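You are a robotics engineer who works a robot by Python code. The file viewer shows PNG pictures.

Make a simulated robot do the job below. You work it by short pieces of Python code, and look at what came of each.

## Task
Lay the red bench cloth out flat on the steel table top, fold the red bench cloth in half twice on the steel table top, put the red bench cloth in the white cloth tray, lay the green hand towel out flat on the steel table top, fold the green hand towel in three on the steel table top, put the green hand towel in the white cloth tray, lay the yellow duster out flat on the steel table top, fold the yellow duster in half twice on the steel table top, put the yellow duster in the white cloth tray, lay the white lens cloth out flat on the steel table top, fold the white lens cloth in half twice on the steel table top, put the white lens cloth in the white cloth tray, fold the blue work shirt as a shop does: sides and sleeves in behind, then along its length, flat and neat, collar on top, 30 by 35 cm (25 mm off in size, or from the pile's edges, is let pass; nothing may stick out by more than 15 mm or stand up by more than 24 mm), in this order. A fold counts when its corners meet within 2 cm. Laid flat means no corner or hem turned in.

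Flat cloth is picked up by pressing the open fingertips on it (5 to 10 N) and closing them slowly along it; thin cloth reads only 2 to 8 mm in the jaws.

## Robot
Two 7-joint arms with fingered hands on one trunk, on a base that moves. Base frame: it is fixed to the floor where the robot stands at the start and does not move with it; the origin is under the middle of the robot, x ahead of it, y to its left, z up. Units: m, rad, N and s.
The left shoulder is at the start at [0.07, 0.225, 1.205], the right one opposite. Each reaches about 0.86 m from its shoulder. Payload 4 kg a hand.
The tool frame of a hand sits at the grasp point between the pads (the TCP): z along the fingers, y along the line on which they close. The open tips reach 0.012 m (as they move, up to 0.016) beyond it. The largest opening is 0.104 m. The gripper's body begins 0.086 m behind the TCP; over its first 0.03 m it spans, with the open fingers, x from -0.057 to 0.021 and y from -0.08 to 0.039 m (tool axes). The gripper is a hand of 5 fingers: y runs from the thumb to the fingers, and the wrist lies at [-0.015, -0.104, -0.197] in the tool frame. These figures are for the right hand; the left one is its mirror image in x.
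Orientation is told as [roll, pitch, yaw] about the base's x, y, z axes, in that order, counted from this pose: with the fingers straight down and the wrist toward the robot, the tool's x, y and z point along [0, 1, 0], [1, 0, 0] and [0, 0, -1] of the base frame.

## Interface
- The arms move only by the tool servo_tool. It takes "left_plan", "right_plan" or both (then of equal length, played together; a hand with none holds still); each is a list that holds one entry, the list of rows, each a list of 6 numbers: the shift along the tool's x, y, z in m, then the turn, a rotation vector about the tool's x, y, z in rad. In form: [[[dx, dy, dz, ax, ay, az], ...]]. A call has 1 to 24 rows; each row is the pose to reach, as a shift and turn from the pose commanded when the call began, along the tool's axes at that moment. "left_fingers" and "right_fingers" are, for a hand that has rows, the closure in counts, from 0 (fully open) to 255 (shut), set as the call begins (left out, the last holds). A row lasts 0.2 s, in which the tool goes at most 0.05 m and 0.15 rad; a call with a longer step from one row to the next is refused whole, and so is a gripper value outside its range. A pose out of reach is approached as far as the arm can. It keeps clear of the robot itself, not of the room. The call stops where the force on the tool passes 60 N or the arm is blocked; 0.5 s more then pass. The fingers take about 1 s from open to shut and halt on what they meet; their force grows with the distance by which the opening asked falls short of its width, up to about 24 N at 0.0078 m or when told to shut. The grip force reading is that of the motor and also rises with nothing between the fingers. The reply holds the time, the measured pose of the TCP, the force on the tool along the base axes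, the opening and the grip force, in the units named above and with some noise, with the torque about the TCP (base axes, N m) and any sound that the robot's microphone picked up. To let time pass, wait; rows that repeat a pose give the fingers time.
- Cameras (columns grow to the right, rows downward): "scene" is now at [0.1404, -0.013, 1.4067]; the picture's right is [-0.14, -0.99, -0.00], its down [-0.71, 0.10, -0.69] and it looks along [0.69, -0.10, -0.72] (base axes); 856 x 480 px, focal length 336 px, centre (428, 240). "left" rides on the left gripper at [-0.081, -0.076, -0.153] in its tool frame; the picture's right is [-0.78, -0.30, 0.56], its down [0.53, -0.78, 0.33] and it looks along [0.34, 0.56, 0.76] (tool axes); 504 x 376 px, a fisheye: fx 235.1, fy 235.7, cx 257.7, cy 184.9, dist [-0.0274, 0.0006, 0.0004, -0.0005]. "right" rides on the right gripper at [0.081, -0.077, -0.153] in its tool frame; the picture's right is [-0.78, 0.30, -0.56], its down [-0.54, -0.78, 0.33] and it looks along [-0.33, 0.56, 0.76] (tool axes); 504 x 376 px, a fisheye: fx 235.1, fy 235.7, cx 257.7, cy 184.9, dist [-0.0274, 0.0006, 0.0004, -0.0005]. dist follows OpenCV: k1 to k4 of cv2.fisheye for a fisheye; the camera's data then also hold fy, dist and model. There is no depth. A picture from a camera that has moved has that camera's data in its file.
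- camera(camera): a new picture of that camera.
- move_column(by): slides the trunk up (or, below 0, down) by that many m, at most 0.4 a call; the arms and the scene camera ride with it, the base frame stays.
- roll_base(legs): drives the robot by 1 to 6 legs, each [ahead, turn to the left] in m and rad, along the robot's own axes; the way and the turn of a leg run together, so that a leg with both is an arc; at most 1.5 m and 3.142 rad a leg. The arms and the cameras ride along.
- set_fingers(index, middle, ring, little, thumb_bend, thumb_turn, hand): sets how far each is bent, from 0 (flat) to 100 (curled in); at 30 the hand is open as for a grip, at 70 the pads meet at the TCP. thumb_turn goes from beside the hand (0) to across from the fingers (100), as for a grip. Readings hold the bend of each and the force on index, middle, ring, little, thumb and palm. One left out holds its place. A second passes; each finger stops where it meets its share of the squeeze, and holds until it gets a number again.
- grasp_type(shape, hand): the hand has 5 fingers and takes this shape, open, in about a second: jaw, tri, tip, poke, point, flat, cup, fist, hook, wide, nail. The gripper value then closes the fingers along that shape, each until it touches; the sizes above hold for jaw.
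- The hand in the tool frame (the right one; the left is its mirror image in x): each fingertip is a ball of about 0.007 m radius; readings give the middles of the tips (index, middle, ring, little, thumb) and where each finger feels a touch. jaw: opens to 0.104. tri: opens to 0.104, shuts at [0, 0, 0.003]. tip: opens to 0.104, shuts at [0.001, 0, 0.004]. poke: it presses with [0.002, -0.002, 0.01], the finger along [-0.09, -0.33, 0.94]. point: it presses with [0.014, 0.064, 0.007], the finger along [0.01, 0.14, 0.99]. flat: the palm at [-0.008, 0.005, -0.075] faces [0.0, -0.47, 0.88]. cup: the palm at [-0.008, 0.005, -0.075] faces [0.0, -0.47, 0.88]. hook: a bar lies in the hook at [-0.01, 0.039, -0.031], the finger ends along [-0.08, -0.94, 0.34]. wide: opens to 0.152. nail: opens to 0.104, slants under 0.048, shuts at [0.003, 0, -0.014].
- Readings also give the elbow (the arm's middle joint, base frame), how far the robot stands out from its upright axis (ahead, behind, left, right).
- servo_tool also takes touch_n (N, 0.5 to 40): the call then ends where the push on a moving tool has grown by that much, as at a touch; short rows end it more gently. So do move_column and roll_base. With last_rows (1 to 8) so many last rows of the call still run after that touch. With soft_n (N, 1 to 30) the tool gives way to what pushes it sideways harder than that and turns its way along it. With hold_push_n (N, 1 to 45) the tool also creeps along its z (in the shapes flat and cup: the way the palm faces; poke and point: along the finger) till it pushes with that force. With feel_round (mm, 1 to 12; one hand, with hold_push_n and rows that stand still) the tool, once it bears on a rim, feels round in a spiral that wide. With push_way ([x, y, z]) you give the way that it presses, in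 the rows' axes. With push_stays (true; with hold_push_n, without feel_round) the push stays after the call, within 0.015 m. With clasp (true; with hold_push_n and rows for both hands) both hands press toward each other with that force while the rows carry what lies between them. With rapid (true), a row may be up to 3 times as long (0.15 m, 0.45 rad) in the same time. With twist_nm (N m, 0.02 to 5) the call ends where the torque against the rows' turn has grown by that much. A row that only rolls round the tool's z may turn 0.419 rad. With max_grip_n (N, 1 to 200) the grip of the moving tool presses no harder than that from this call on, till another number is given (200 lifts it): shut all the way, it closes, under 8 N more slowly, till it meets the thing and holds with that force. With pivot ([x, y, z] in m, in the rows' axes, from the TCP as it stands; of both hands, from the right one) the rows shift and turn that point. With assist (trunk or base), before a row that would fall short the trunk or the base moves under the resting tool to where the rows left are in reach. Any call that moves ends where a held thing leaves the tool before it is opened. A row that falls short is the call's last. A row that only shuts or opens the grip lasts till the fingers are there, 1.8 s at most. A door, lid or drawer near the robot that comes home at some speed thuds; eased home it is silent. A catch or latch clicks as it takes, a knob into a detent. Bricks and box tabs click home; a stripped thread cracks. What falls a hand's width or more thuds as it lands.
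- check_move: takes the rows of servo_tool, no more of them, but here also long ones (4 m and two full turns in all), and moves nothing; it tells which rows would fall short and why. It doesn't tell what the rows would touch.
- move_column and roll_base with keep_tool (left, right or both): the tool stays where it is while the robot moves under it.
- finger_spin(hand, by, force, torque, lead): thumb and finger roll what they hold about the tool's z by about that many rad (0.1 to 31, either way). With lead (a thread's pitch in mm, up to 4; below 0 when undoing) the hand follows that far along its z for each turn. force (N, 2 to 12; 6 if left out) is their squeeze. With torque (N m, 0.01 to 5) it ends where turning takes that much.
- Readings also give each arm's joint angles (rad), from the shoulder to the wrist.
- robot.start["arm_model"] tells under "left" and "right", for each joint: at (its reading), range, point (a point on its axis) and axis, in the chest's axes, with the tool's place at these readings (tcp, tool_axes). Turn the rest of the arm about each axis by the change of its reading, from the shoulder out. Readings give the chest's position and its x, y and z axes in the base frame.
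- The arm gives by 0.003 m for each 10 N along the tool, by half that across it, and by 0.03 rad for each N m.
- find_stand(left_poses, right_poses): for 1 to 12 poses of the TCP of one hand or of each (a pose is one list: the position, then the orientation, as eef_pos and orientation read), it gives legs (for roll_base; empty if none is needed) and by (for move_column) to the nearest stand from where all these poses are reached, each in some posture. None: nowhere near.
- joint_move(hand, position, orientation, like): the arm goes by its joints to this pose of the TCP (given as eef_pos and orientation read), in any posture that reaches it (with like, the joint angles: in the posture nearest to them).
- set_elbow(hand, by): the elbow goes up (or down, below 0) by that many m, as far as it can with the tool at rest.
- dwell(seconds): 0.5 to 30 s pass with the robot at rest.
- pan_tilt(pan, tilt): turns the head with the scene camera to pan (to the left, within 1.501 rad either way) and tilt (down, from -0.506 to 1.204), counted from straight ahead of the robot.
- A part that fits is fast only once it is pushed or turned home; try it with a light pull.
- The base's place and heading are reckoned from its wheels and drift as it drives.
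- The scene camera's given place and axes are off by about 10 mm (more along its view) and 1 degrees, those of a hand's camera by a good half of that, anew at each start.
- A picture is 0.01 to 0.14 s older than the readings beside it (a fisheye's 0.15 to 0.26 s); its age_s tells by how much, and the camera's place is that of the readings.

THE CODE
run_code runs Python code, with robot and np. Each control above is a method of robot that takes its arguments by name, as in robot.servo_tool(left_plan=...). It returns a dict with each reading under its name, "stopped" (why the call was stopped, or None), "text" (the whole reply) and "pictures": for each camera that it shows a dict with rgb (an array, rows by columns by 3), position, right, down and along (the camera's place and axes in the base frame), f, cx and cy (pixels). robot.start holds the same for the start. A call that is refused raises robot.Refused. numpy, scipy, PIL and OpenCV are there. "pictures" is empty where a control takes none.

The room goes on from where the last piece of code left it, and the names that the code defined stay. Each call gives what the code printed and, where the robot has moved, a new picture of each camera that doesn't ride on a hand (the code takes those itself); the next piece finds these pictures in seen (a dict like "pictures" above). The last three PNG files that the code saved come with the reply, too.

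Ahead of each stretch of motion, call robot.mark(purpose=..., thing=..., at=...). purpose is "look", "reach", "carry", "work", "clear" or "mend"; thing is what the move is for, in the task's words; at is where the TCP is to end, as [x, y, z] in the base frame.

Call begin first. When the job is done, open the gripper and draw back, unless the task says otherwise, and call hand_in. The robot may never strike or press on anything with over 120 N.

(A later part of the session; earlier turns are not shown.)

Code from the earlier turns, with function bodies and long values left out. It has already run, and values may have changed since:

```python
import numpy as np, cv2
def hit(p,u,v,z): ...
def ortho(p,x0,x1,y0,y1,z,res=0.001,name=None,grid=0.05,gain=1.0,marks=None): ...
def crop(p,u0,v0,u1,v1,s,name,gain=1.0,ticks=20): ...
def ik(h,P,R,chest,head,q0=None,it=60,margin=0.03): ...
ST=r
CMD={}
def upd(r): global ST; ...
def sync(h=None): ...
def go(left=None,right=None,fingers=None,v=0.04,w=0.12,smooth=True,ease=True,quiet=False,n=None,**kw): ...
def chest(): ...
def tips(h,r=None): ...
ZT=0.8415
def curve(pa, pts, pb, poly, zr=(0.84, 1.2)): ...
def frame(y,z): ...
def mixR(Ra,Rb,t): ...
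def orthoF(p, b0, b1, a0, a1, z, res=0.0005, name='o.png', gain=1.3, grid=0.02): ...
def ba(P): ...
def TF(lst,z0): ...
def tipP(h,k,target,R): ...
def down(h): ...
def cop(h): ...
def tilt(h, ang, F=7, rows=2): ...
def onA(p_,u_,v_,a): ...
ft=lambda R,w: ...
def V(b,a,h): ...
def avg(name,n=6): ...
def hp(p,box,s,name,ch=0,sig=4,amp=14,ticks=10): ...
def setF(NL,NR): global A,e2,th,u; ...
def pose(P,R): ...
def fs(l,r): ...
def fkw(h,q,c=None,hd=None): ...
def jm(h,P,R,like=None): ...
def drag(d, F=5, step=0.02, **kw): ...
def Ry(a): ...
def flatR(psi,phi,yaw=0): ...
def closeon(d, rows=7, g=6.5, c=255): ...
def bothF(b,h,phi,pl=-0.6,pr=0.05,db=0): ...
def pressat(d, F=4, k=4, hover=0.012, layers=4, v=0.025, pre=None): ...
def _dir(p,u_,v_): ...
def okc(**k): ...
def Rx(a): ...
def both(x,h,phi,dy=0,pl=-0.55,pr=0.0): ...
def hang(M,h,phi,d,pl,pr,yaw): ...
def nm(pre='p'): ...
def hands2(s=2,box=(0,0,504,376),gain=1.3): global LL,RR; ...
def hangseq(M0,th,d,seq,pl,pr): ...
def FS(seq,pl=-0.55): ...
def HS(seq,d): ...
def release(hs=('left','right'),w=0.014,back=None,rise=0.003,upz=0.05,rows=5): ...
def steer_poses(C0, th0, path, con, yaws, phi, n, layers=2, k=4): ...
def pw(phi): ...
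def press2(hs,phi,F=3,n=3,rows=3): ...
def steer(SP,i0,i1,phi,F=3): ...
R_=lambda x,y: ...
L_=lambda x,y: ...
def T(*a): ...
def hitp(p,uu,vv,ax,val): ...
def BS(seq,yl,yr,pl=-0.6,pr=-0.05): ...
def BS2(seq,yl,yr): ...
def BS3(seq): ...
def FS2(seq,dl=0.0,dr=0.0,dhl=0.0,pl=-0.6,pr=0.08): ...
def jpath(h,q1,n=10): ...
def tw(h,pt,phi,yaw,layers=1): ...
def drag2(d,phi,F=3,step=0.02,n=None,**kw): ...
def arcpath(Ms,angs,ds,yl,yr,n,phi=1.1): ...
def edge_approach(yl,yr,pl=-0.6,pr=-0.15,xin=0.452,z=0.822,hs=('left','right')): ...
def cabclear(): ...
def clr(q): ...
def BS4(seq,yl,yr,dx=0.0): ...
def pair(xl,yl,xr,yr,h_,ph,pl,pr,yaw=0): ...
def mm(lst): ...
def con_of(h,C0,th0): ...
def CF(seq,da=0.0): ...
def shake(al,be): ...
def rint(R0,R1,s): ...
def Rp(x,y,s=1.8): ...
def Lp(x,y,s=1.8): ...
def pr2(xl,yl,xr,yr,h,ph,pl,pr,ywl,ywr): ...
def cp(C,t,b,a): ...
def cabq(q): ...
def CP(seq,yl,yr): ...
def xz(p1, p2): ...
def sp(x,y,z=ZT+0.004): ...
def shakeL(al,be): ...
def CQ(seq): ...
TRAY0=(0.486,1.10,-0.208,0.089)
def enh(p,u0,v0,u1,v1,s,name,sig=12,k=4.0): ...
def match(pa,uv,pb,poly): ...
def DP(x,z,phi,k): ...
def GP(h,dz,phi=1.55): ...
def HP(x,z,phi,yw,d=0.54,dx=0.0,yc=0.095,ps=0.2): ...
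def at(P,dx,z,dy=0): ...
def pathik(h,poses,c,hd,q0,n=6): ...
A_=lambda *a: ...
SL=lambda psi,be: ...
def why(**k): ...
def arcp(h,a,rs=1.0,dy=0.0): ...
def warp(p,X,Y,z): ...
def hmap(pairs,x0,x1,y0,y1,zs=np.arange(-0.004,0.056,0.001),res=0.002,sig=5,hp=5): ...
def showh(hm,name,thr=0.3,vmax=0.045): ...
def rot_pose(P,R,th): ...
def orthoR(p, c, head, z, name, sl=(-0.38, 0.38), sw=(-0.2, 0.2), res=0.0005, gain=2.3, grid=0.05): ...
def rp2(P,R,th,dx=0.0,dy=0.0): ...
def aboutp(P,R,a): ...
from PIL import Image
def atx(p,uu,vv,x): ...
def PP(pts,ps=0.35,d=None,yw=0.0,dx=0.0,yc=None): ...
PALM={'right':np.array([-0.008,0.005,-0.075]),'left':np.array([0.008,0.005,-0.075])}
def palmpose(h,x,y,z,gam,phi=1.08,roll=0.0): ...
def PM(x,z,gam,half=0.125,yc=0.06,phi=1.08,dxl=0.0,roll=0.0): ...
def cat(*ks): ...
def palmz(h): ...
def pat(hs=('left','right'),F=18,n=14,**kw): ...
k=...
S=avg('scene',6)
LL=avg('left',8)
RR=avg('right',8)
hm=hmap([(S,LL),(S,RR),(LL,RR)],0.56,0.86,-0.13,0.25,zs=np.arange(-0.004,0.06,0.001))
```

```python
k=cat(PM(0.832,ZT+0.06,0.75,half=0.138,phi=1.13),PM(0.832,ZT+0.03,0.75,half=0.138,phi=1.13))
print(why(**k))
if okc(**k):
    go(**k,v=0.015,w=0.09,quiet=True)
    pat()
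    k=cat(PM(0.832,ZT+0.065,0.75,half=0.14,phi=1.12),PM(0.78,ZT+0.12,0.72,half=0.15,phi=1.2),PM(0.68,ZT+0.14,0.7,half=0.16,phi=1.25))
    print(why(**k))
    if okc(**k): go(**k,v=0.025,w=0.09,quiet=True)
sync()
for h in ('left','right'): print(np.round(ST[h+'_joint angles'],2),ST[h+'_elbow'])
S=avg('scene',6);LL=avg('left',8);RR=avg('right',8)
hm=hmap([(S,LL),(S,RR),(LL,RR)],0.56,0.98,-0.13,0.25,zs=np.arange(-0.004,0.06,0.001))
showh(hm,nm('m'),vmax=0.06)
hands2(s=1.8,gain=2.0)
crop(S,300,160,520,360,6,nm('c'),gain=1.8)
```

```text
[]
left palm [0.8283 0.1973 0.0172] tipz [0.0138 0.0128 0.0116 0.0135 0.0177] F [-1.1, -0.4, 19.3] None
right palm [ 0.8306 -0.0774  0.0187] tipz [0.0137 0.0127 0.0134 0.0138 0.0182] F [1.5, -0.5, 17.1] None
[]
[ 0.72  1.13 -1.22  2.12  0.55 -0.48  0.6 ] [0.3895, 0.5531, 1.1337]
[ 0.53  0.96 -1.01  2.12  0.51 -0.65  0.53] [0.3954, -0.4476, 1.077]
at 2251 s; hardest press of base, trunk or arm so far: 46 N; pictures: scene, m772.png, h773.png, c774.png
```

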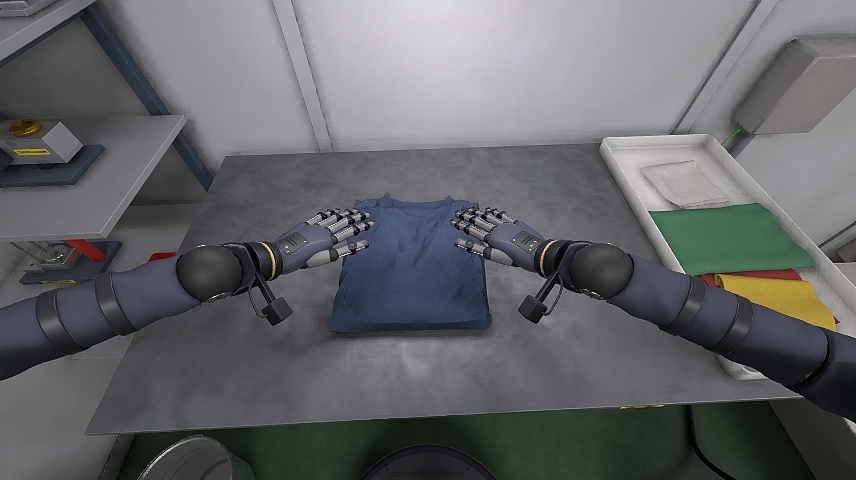

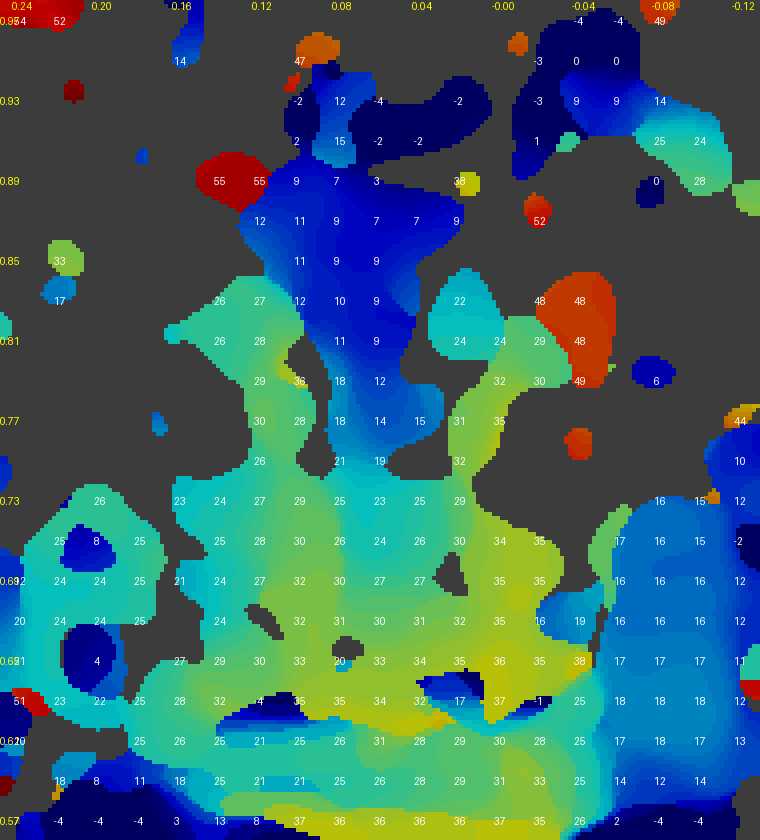

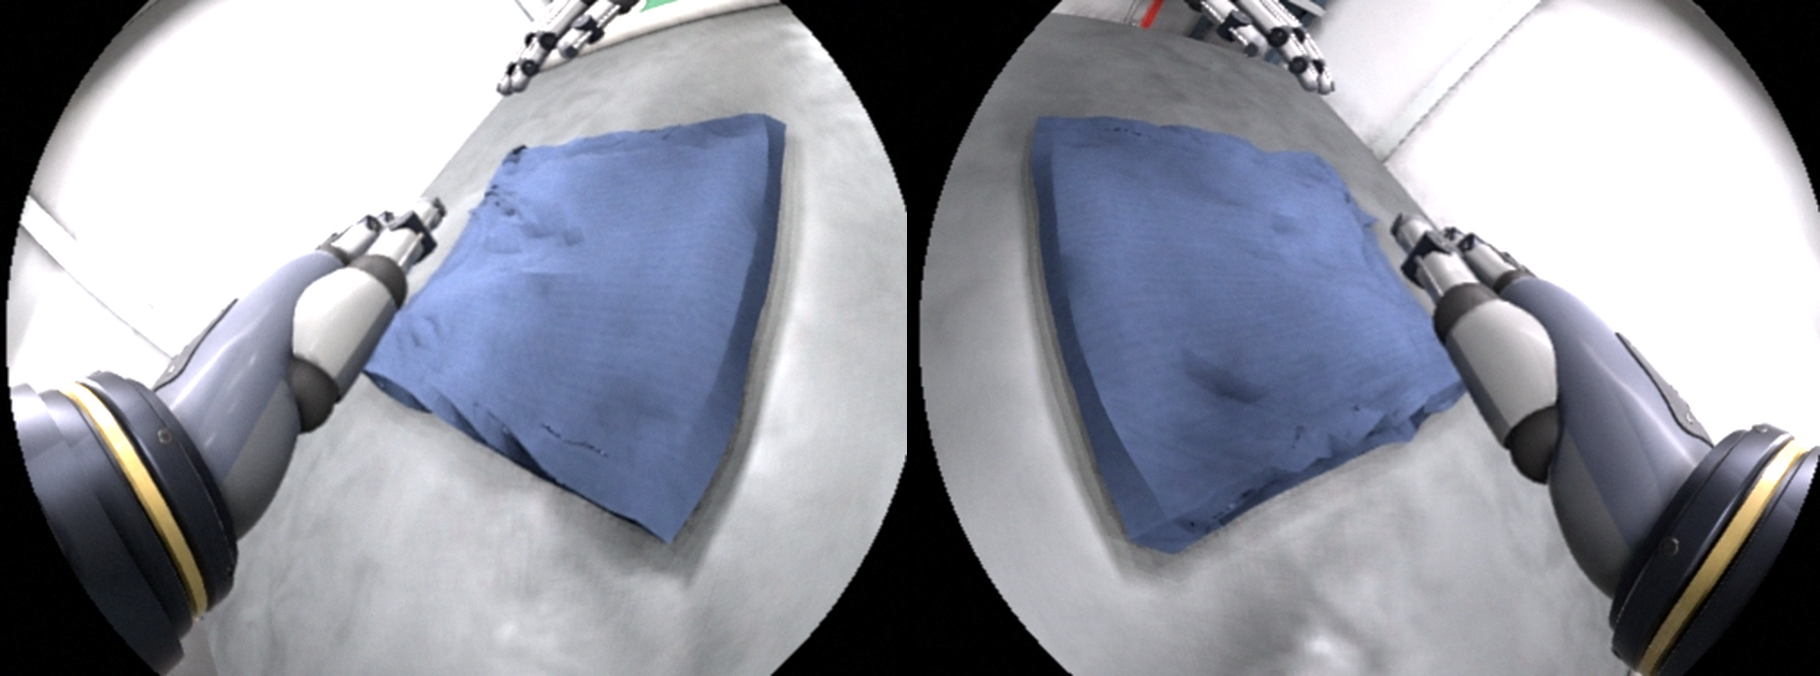

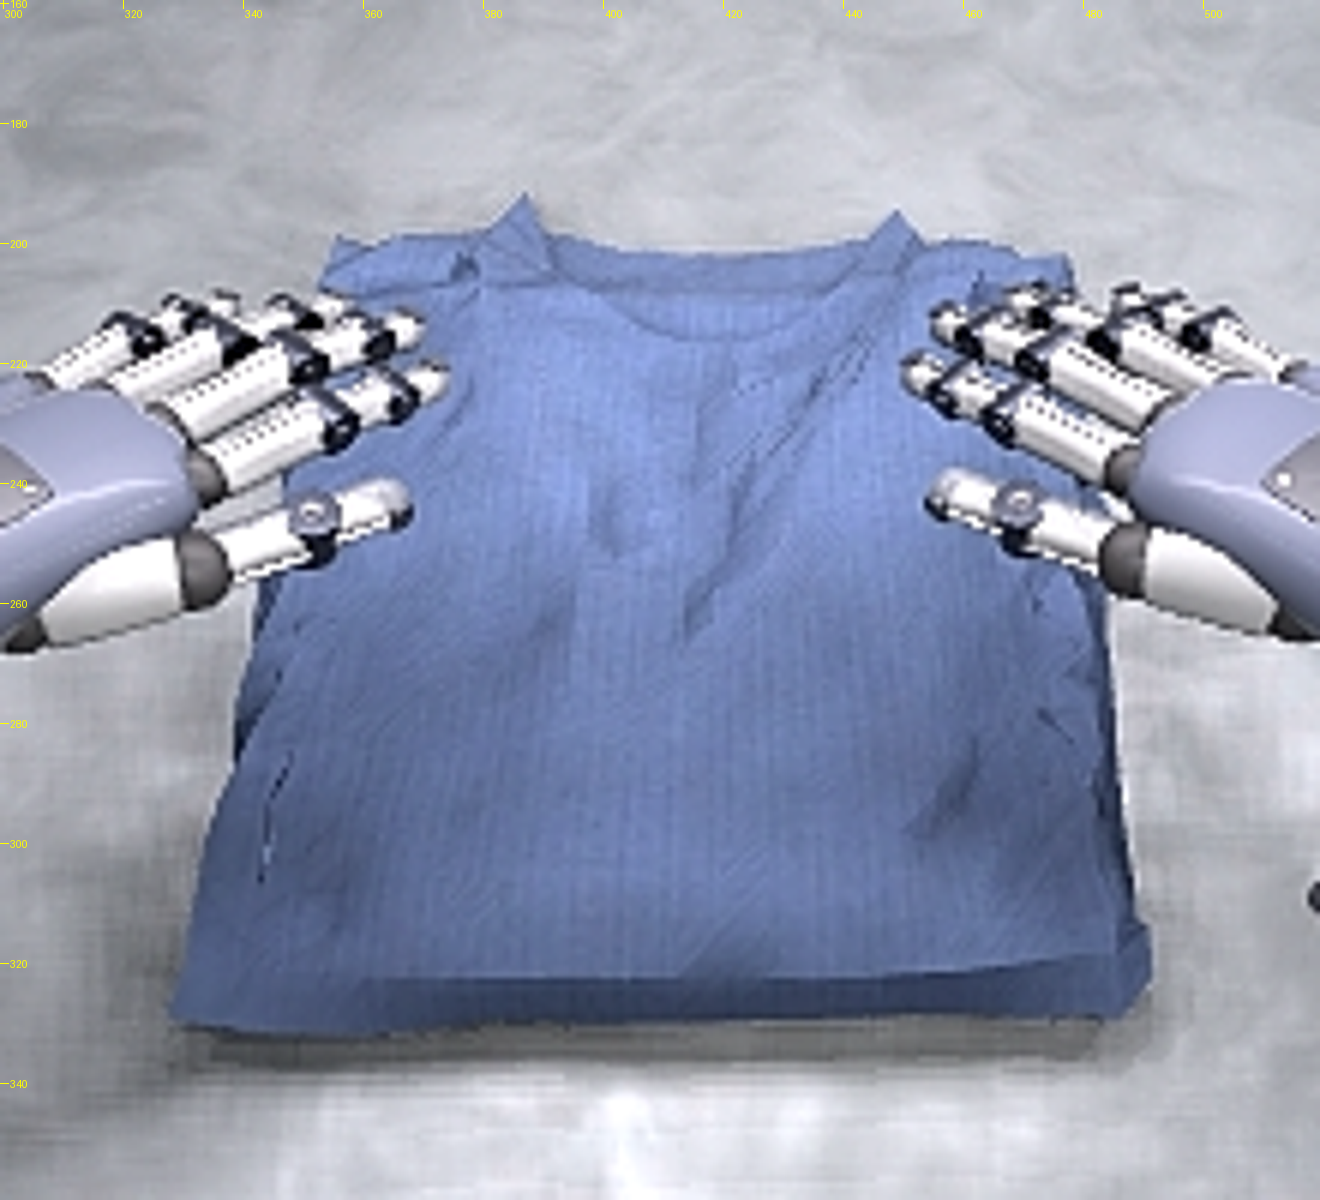

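```python
robot.mark(purpose='carry',thing='blue work shirt',at=[0.73,0.41,0.80])
k=cat(PM(0.715,ZT+0.07,0.65,half=0.122,phi=1.13),PM(0.715,ZT+0.028,0.65,half=0.122,phi=1.1))
kend=cat(k,PM(0.712,ZT+0.028,0.65,half=0.122,yc=0.19,phi=1.1),PM(0.708,ZT+0.028,0.65,half=0.122,yc=0.32,phi=1.1))
print(why(**kend))
for h in ('left','right'):
    q,e,el=ik(h,*kend[h][-1],*chest(),q0=np.array(ST[h+'_joint angles'])); print(h,np.round(q,2),e,np.round(el,2))
def slide(vec,F=4,n=8,ease=True):
    a={}
    for h in ('left','right'):
        P,R=CMD[h]; ts=np.linspace(0,1,n+1)[1:]
        if ease: ts=0.5*ts+0.5*(3*ts**2-2*ts**3)
        a[h+'_plan']=[[list(map(float,R.T@(np.array(vec)*t)))+[0,0,0] for t in ts]]
    upd(robot.servo_tool(hold_push_n=F,**a))
    for h in ('left','right'):
        P,R=CMD[h]; P=P+np.array(vec); nrm=R@np.array([0,-0.47,0.88]); f=ST[h+'_force'][2]
        dz=(palmz(h)[2]-0.0006*f)-(P+R@PALM[h])[2]
        CMD[h]=(P+nrm*dz/nrm[2],R)
        print(h,'palm',np.round(palmz(h)-[0,0,ZT],4),'F',ST[h+'_force'],ST['stopped'],ST[h+'_elbow'])
if okc(**kend):
    go(**k,v=0.02,w=0.09,quiet=True)
    pat(F=5,n=5)
    S0=avg('scene',3)
    slide([-0.001,0.04,0],F=4,n=8)
S=avg('scene',3)
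ortho(S0,0.53,0.98,-0.15,0.28,ZT+0.018,res=0.0007,name=nm('o'),grid=0.05,gain=2.0)
ortho(S,0.53,0.98,-0.11,0.32,ZT+0.018,res=0.0007,name=nm('o'),grid=0.05,gain=2.0)
hands2(s=1.8,gain=2.0)
```

```text
[]
left [ 0.79  1.21 -1.59  1.36  0.46  0.49  0.7 ] 0.00011124830983095282 [0.37 0.56 1.15]
right [ 0.41 -0.02 -1.06  1.34 -0.31 -0.58  0.74] 7.843238175789814e-05 [ 0.42 -0.16  0.95]
left palm [0.7148 0.1819 0.0231] tipz [0.0209 0.0203 0.0204 0.0211 0.0219] F [-0.9, 0.7, 2.5] None
right palm [ 0.713  -0.0615  0.0268] tipz [0.0237 0.0223 0.0239 0.0234 0.0257] F [-0.1, 0.8, 3.0] None
left palm [0.7143 0.2203 0.0227] F [0.3, -1.2, 3.8] None [0.3766, 0.5023, 1.0402]
right palm [ 0.7124 -0.0233  0.0263] F [0.2, -1.5, 4.8] None [0.3845, -0.3453, 0.9742]
at 2258 s; hardest press of base, trunk or arm so far: 46 N; pictures: scene, o775.png, o776.png, h777.png
```

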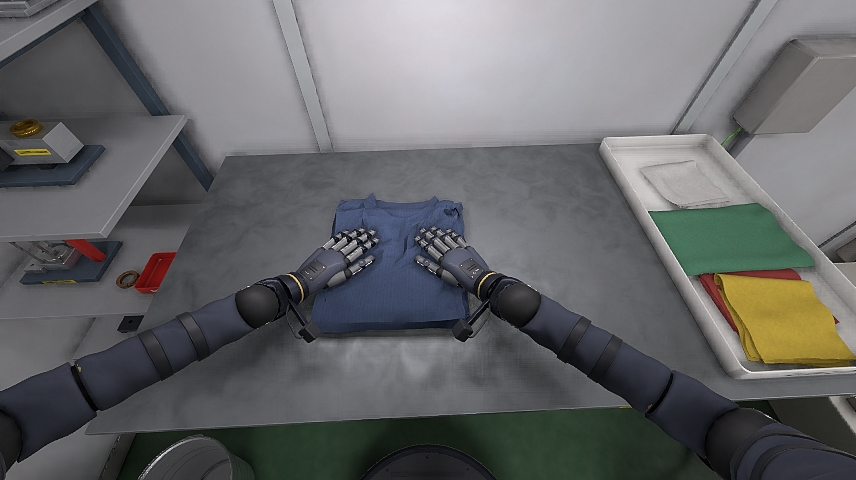

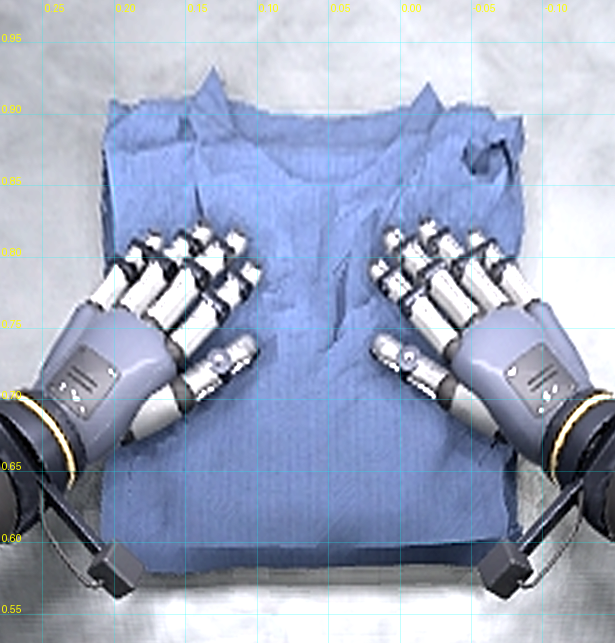

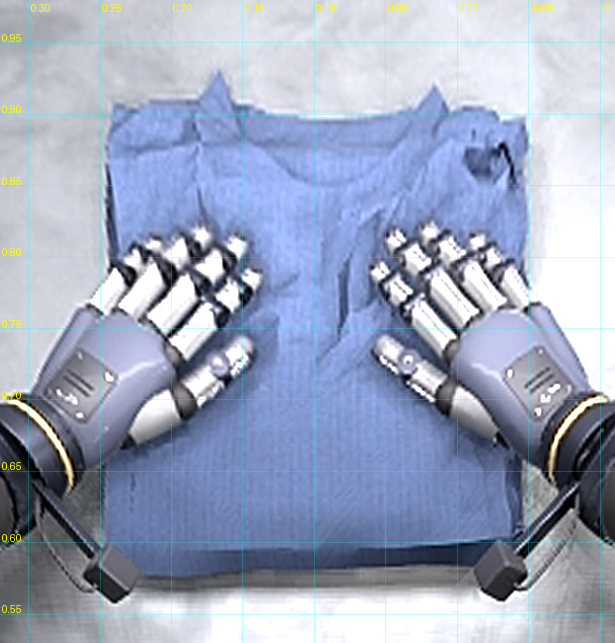

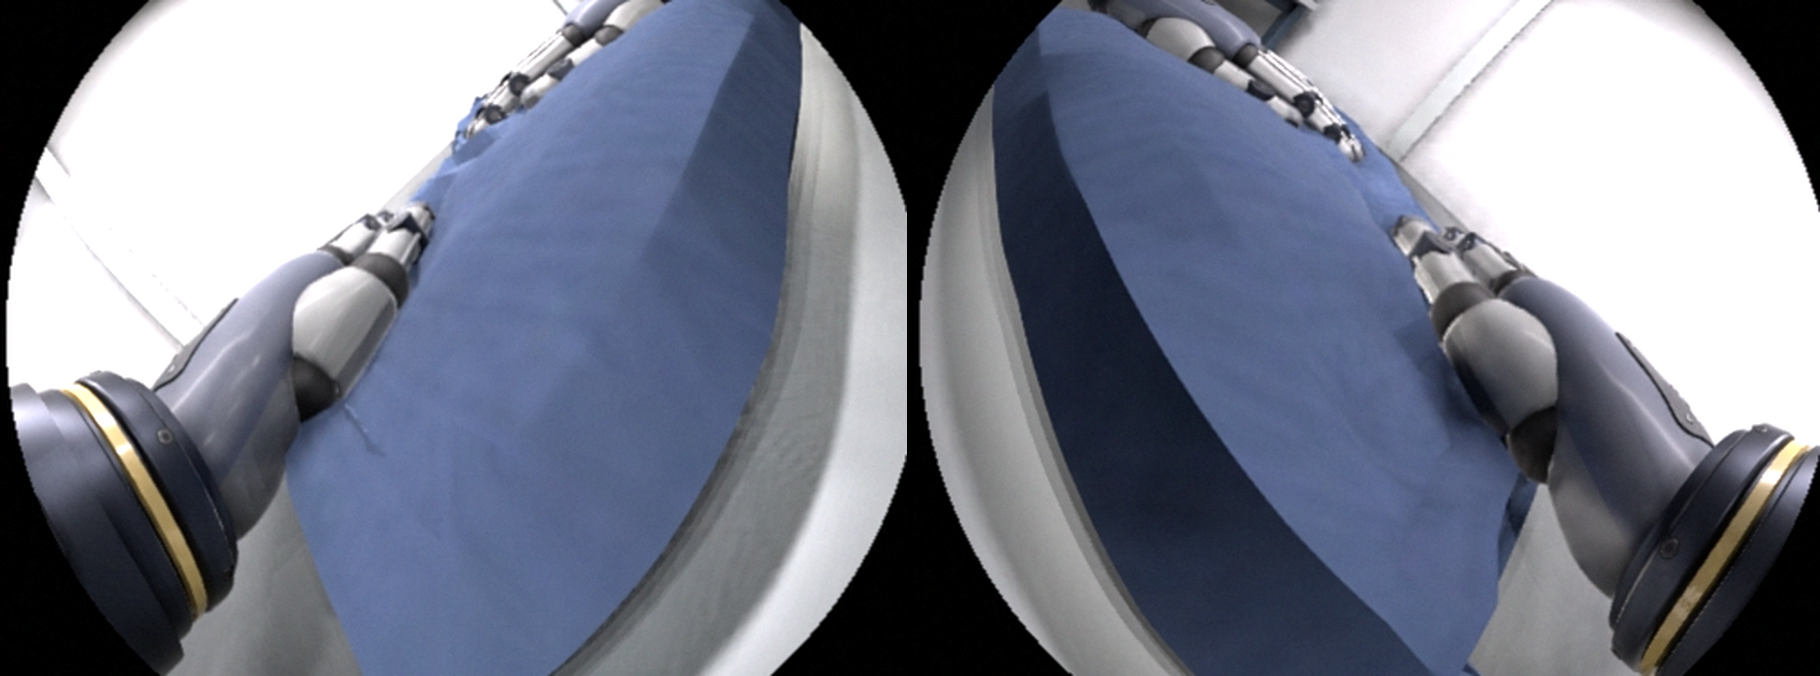

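```python
slide([-0.003,0.11,0],F=4,n=14)
S=avg('scene',3)
ortho(S,0.53,0.98,0.0,0.43,ZT+0.018,res=0.0007,name=nm('o'),grid=0.05,gain=2.0)
print(cabclear(),[np.round(ST[h+'_joint angles'],2) for h in ('left','right')])
k=cat(PM(0.708,ZT+0.024,0.65,half=0.122,yc=0.315,phi=1.1)); print(why(**k))
```

```text
left palm [0.7112 0.3325 0.0232] F [0.2, -1.5, 4.0] None [0.3649, 0.5467, 1.0963]
right palm [0.7091 0.0857 0.0259] F [0.5, -0.5, 4.0] None [0.3893, -0.2484, 0.9391]
0.328 [array([ 0.47,  1.08, -1.16,  1.57,  0.25,  0.16,  0.74]), array([ 0.3 ,  0.23, -0.92,  1.58, -0.07, -0.52,  0.51])]
[]
at 2261 s; hardest press of base, trunk or arm so far: 46 N; pictures: scene, o778.png
```

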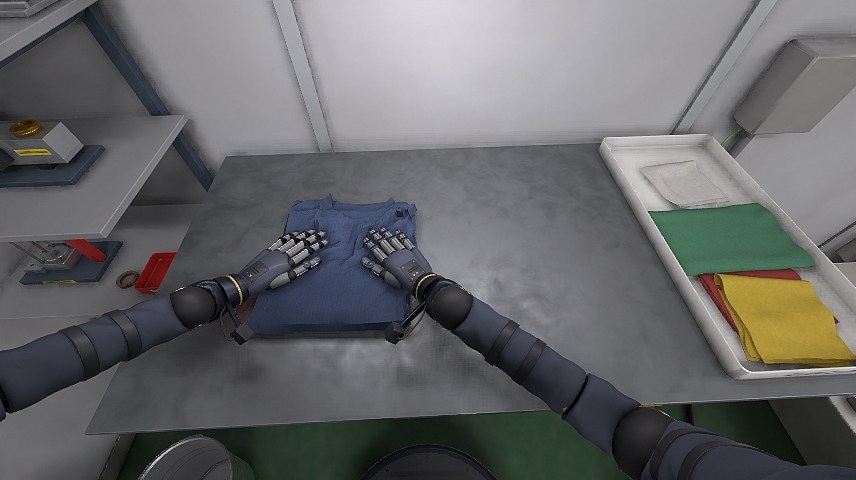

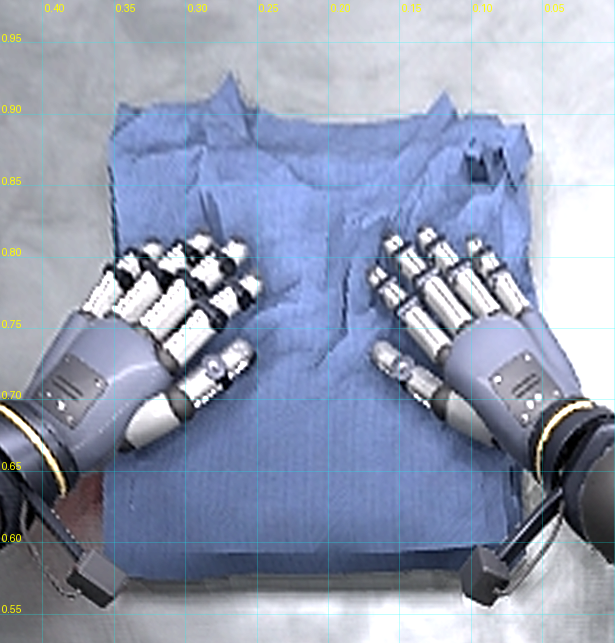

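```python
slide([-0.003,0.10,0],F=4,n=13)
robot.mark(purpose='clear',thing='blue work shirt',at=[0.68,0.43,0.92])
k=cat(PM(0.708,ZT+0.06,0.65,half=0.122,yc=0.31,phi=1.1),PM(0.69,ZT+0.11,0.6,half=0.135,yc=0.30,phi=1.18),PM(0.64,ZT+0.15,0.55,half=0.15,yc=0.28,phi=1.25))
print(why(**k))
if okc(**k): go(**k,v=0.022,w=0.09)
sync()
S=avg('scene',6);LL=avg('left',8);RR=avg('right',8)
hm=hmap([(S,LL),(S,RR),(LL,RR)],0.55,0.97,0.12,0.50,zs=np.arange(-0.004,0.06,0.001))
showh(hm,nm('m'),vmax=0.06)
hands2(s=1.8,gain=2.0)
ortho(S,0.53,0.98,0.10,0.53,ZT+0.018,res=0.0005,name=nm('o'),grid=0.05,gain=2.0)
```

```text
left palm [0.7087 0.4315 0.0229] F [1.0, -1.4, 4.4] None [0.36, 0.5592, 1.1271]
right palm [0.7059 0.187  0.0263] F [-0.2, -1.1, 3.9] None [0.3937, -0.1538, 0.9361]
[]
left p [0.6505, 0.4143, 0.9183] o [-0.008, -0.317, -0.545] F [1.1, 0.8, -0.4] w 0.0957 gf 0.0 ff [0.1, 0.0, 0.0, 0.0, 0.0, 0.1] el [0.2783, 0.5925, 1.2479]
right p [0.6499, 0.1461, 0.9201] o [0.0, -0.317, 0.546] F [0.3, -0.9, 0.4] w 0.0003 gf 0.1 ff [0.1, 0.1, 0.0, 0.0, 0.0, 0.1] el [0.3945, -0.1951, 0.9332]
t 2267.2 stopped None
at 2267 s; hardest press of base, trunk or arm so far: 46 N; pictures: scene, m779.png, h780.png, o781.png
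```

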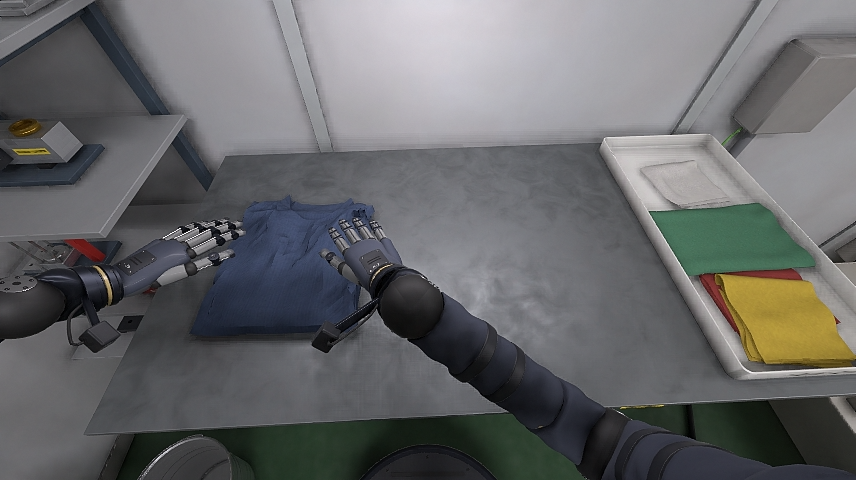

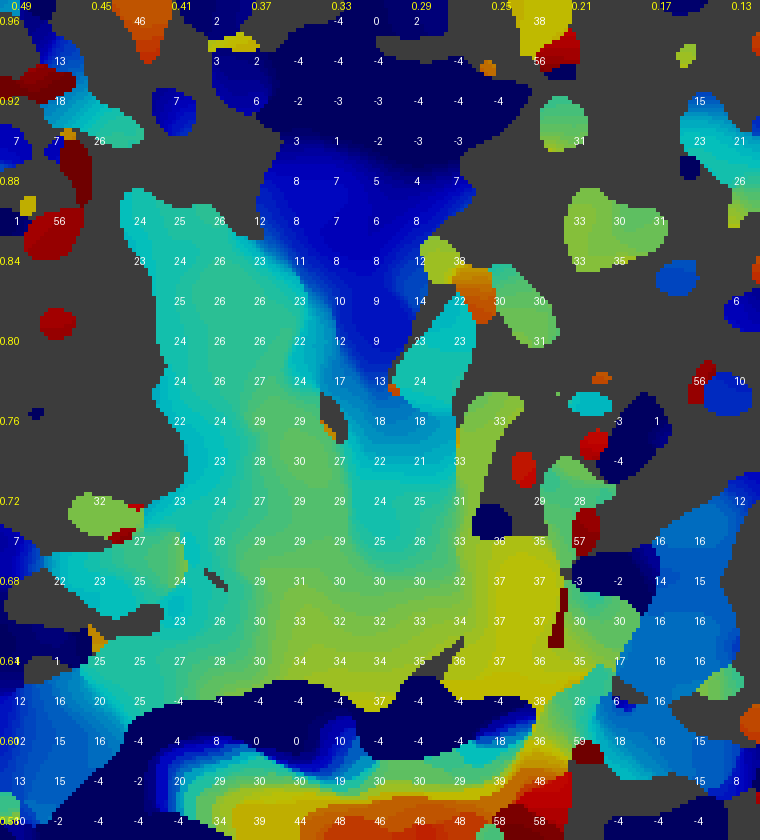

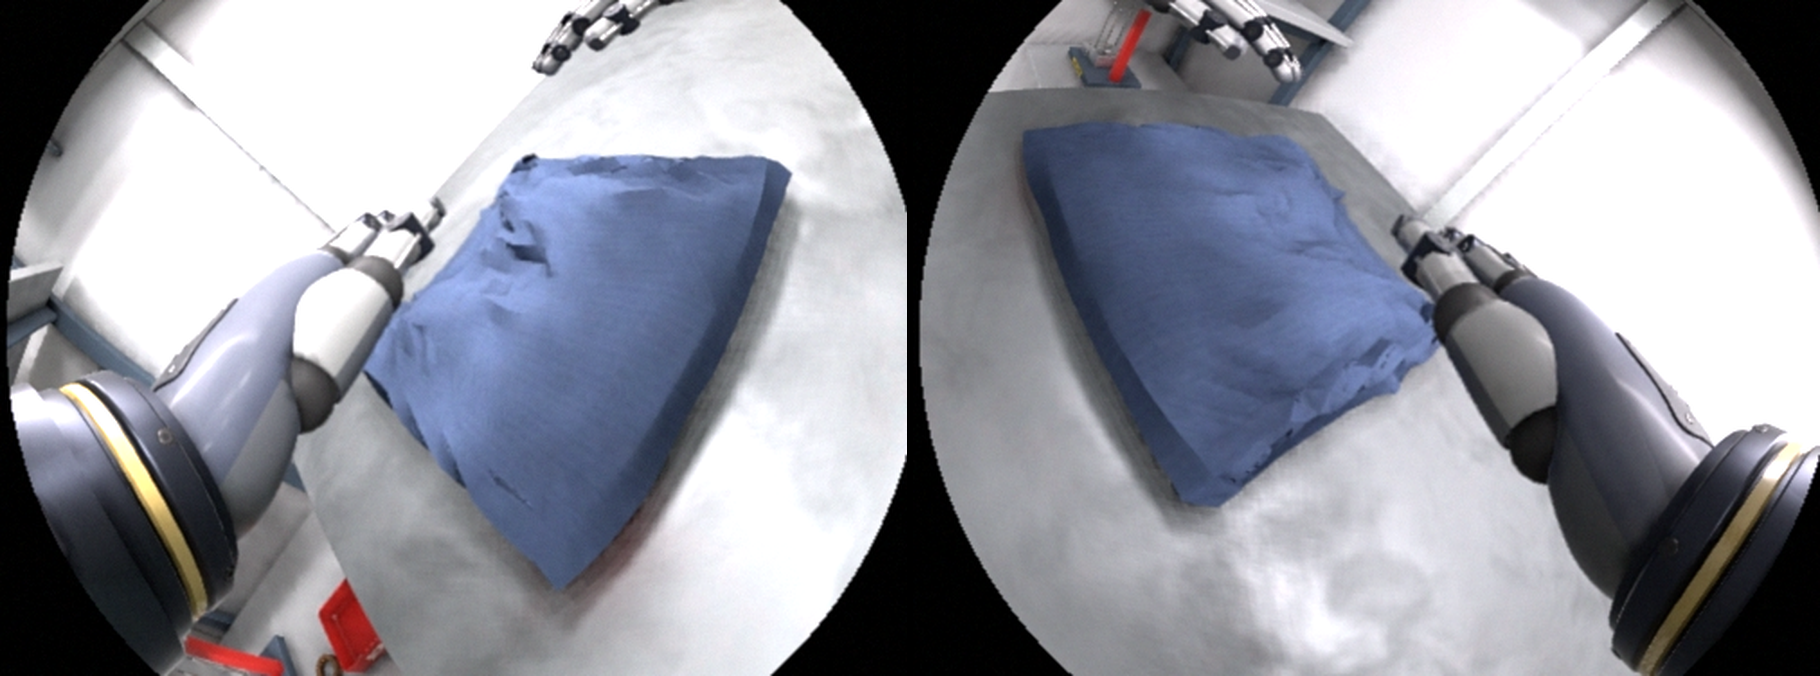

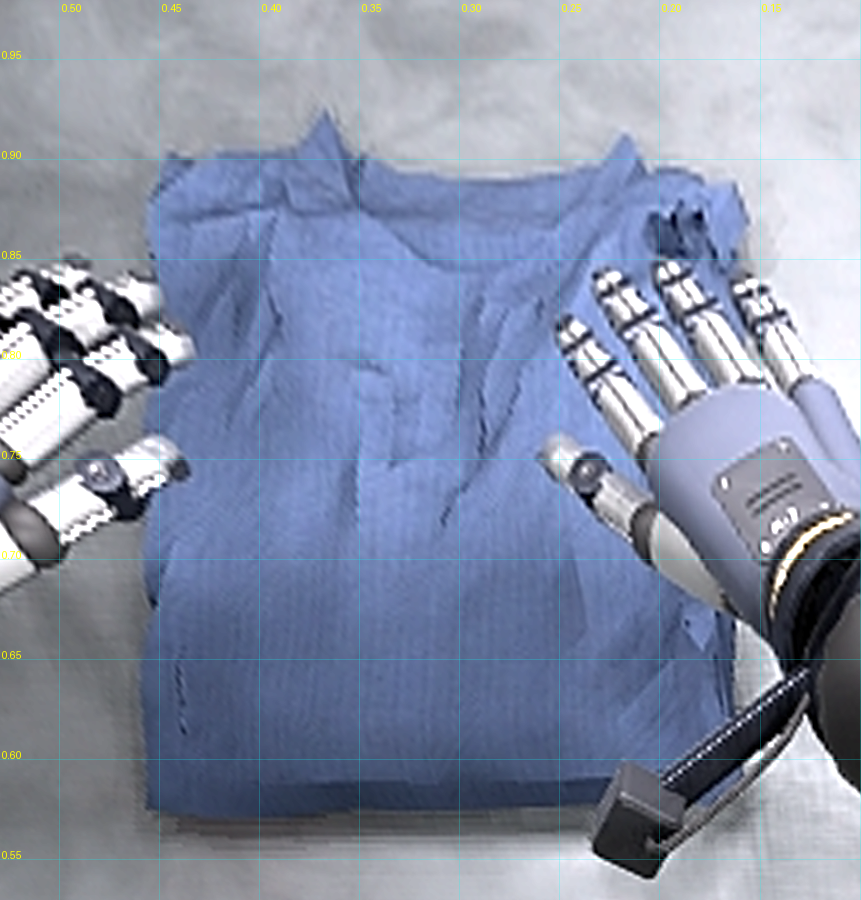

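```python
crop(S,325,185,395,240,16,nm('c'),gain=2.2)
crop(LL,255,70,345,165,11,nm('c'),gain=2.2)
crop(RR,225,140,305,235,11,nm('c'),gain=2.4)
```

```text
at 2267 s; hardest press of base, trunk or arm so far: 46 N; pictures: c782.png, c783.png, c784.png
```

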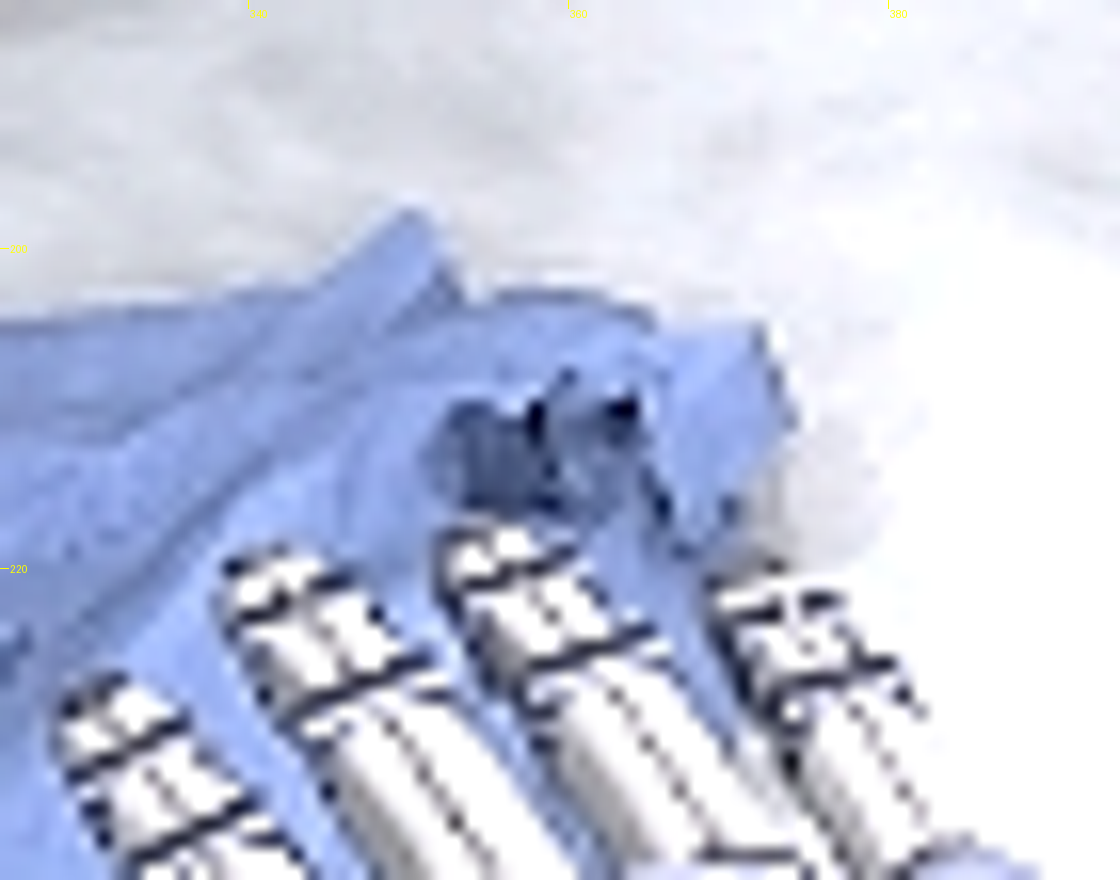

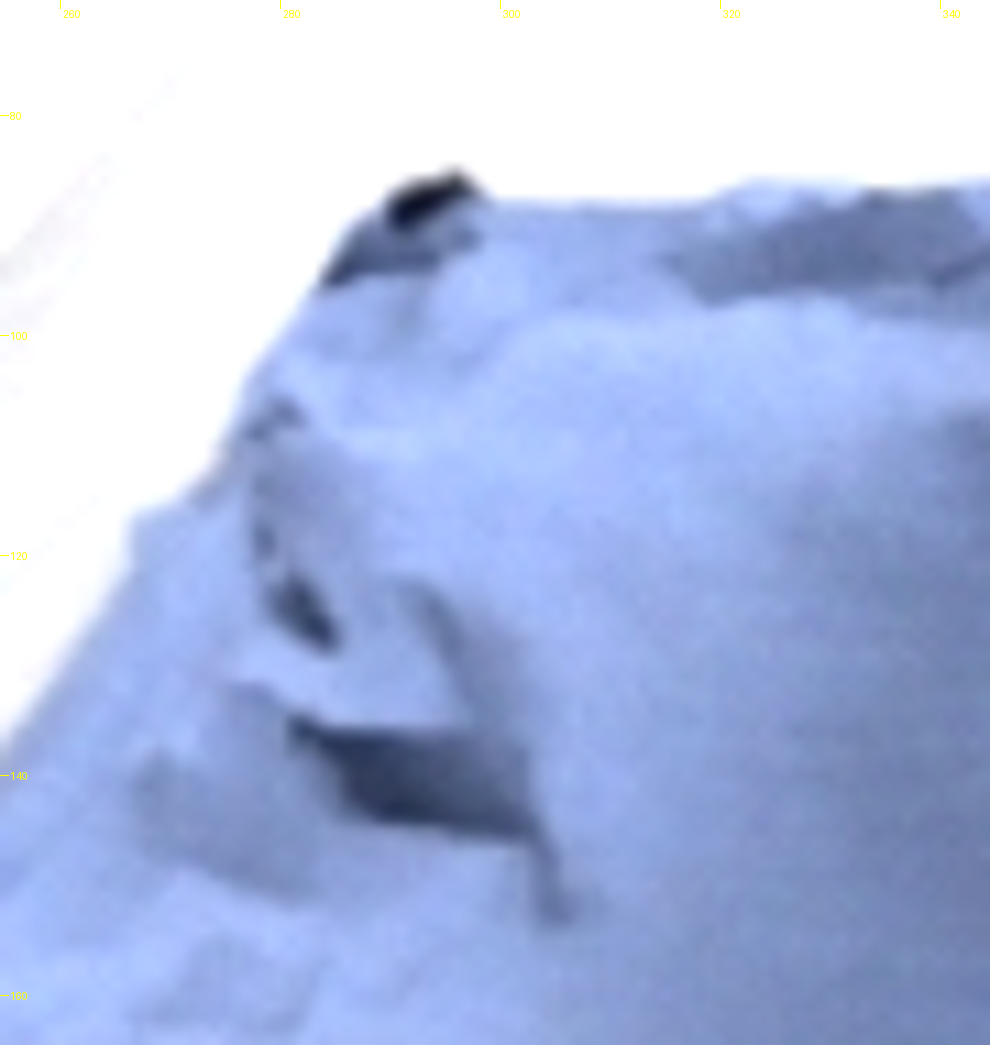

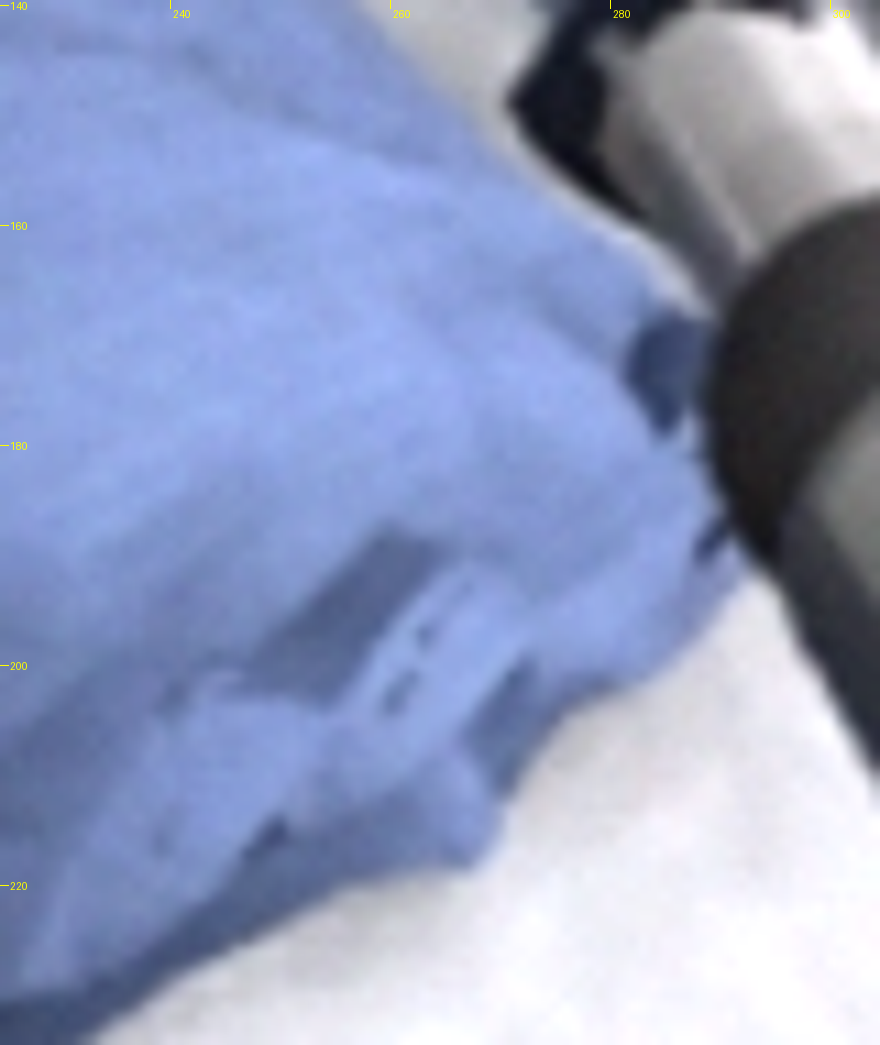

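```python
print('rim');T((S,365.5,214),(LL,296,85));T((S,364,209),(LL,296,85));T((S,354,209),(LL,284,94),(RR,285,168))
print('Rtip');T((S,350,197.5),(LL,267,116))
crop(S,180,185,400,350,6,nm('c'),gain=2.0)
print('near-left');T((S,189.5,333),(LL,311.5,329),(RR,64.5,72))
print('near-right');T((LL,439,97),(RR,152,278))
for (a,b) in [(289,194.5),(350,197.5)]: print(np.round(hit(S,a,b,ZT+0.005),4))
for (a,b) in [(260,334),(300,333)]: print(np.round(hit(S,a,b,ZT+0.012),4))
```

```text
rim
[0.8455 0.1704 0.8749] [0.0005, 0.0005]
[0.851  0.1714 0.8777] [0.0062, 0.0062]
[0.858  0.1983 0.8752] [0.0023, 0.0015, 0.0026]
Rtip
[0.9311 0.2235 0.8398] [0.0016, 0.0016]
near-left
[0.5775 0.4564 0.8588] [0.0012, 0.0044, 0.0056]
near-right
[0.5799 0.172  0.8541] [0.0012, 0.0012]
[0.9376 0.3749 0.8465]
[0.9263 0.2224 0.8465]
[0.5764 0.3324 0.8535]
[0.5782 0.2608 0.8535]
at 2267 s; hardest press of base, trunk or arm so far: 46 N; pictures: c785.png
```

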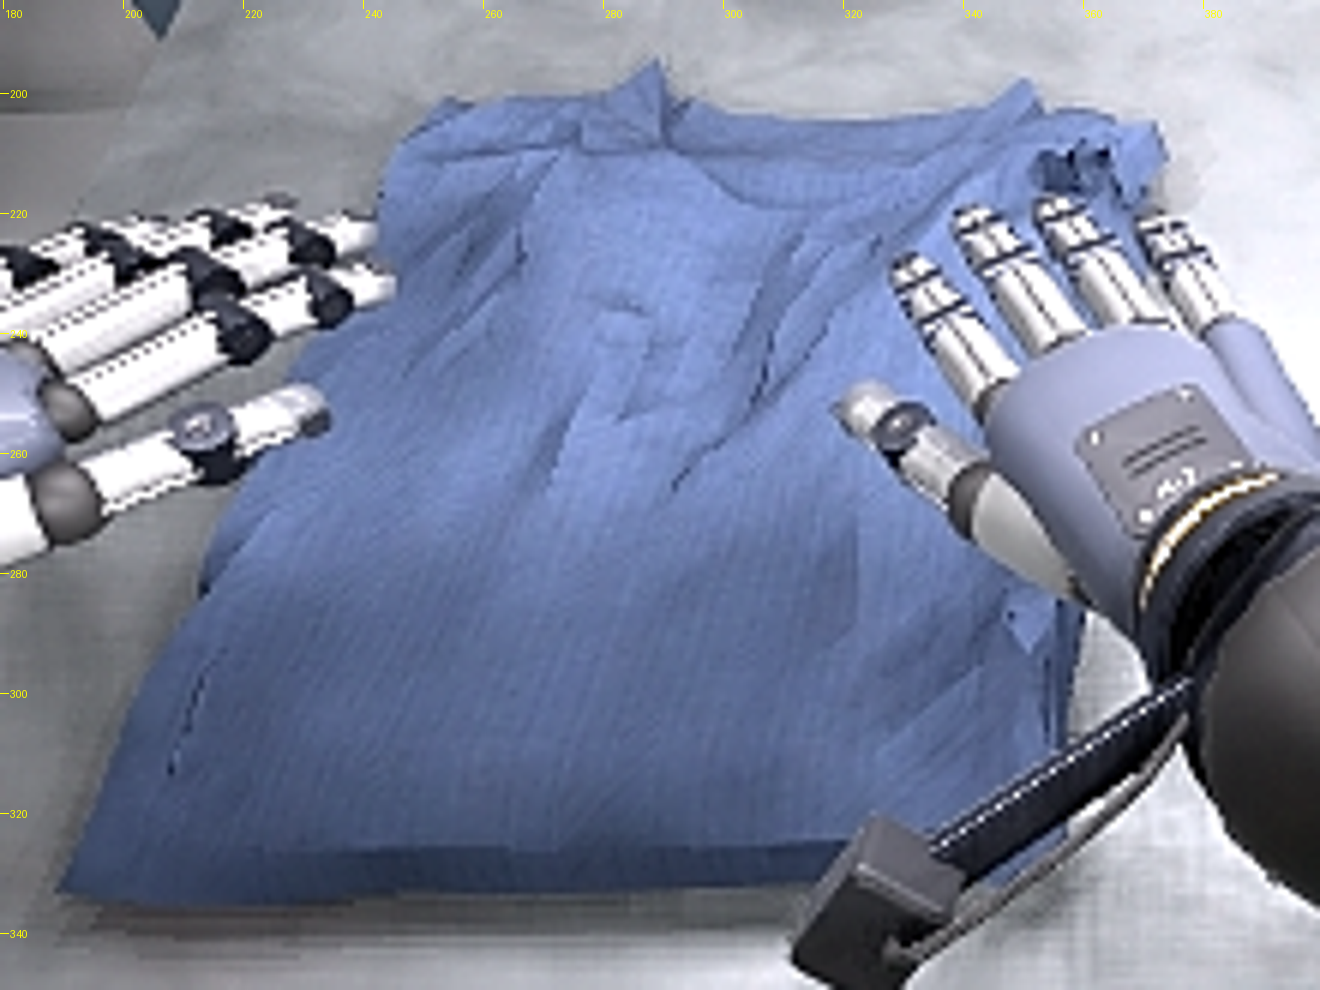

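```python
P0=robot.start['pictures']['scene']
Image.fromarray(np.clip(P0['rgb'].astype(float)*1.3,0,255).astype(np.uint8)).resize((1712,960)).save(nm('c'))
print(P0['position'],TRAY0)
ortho(P0,0.35,1.2,-0.85,0.65,ZT+0.0,res=0.001,name=nm('o'),grid=0.1,gain=1.3)
ortho(S,0.35,1.2,-0.85,0.65,ZT+0.0,res=0.001,name=nm('o'),grid=0.1,gain=1.3)
```

```text
[ 0.1404 -0.013   1.4067] (0.486, 1.1, -0.208, 0.089)
at 2267 s; hardest press of base, trunk or arm so far: 46 N; pictures: c786.png, o787.png, o788.png
```

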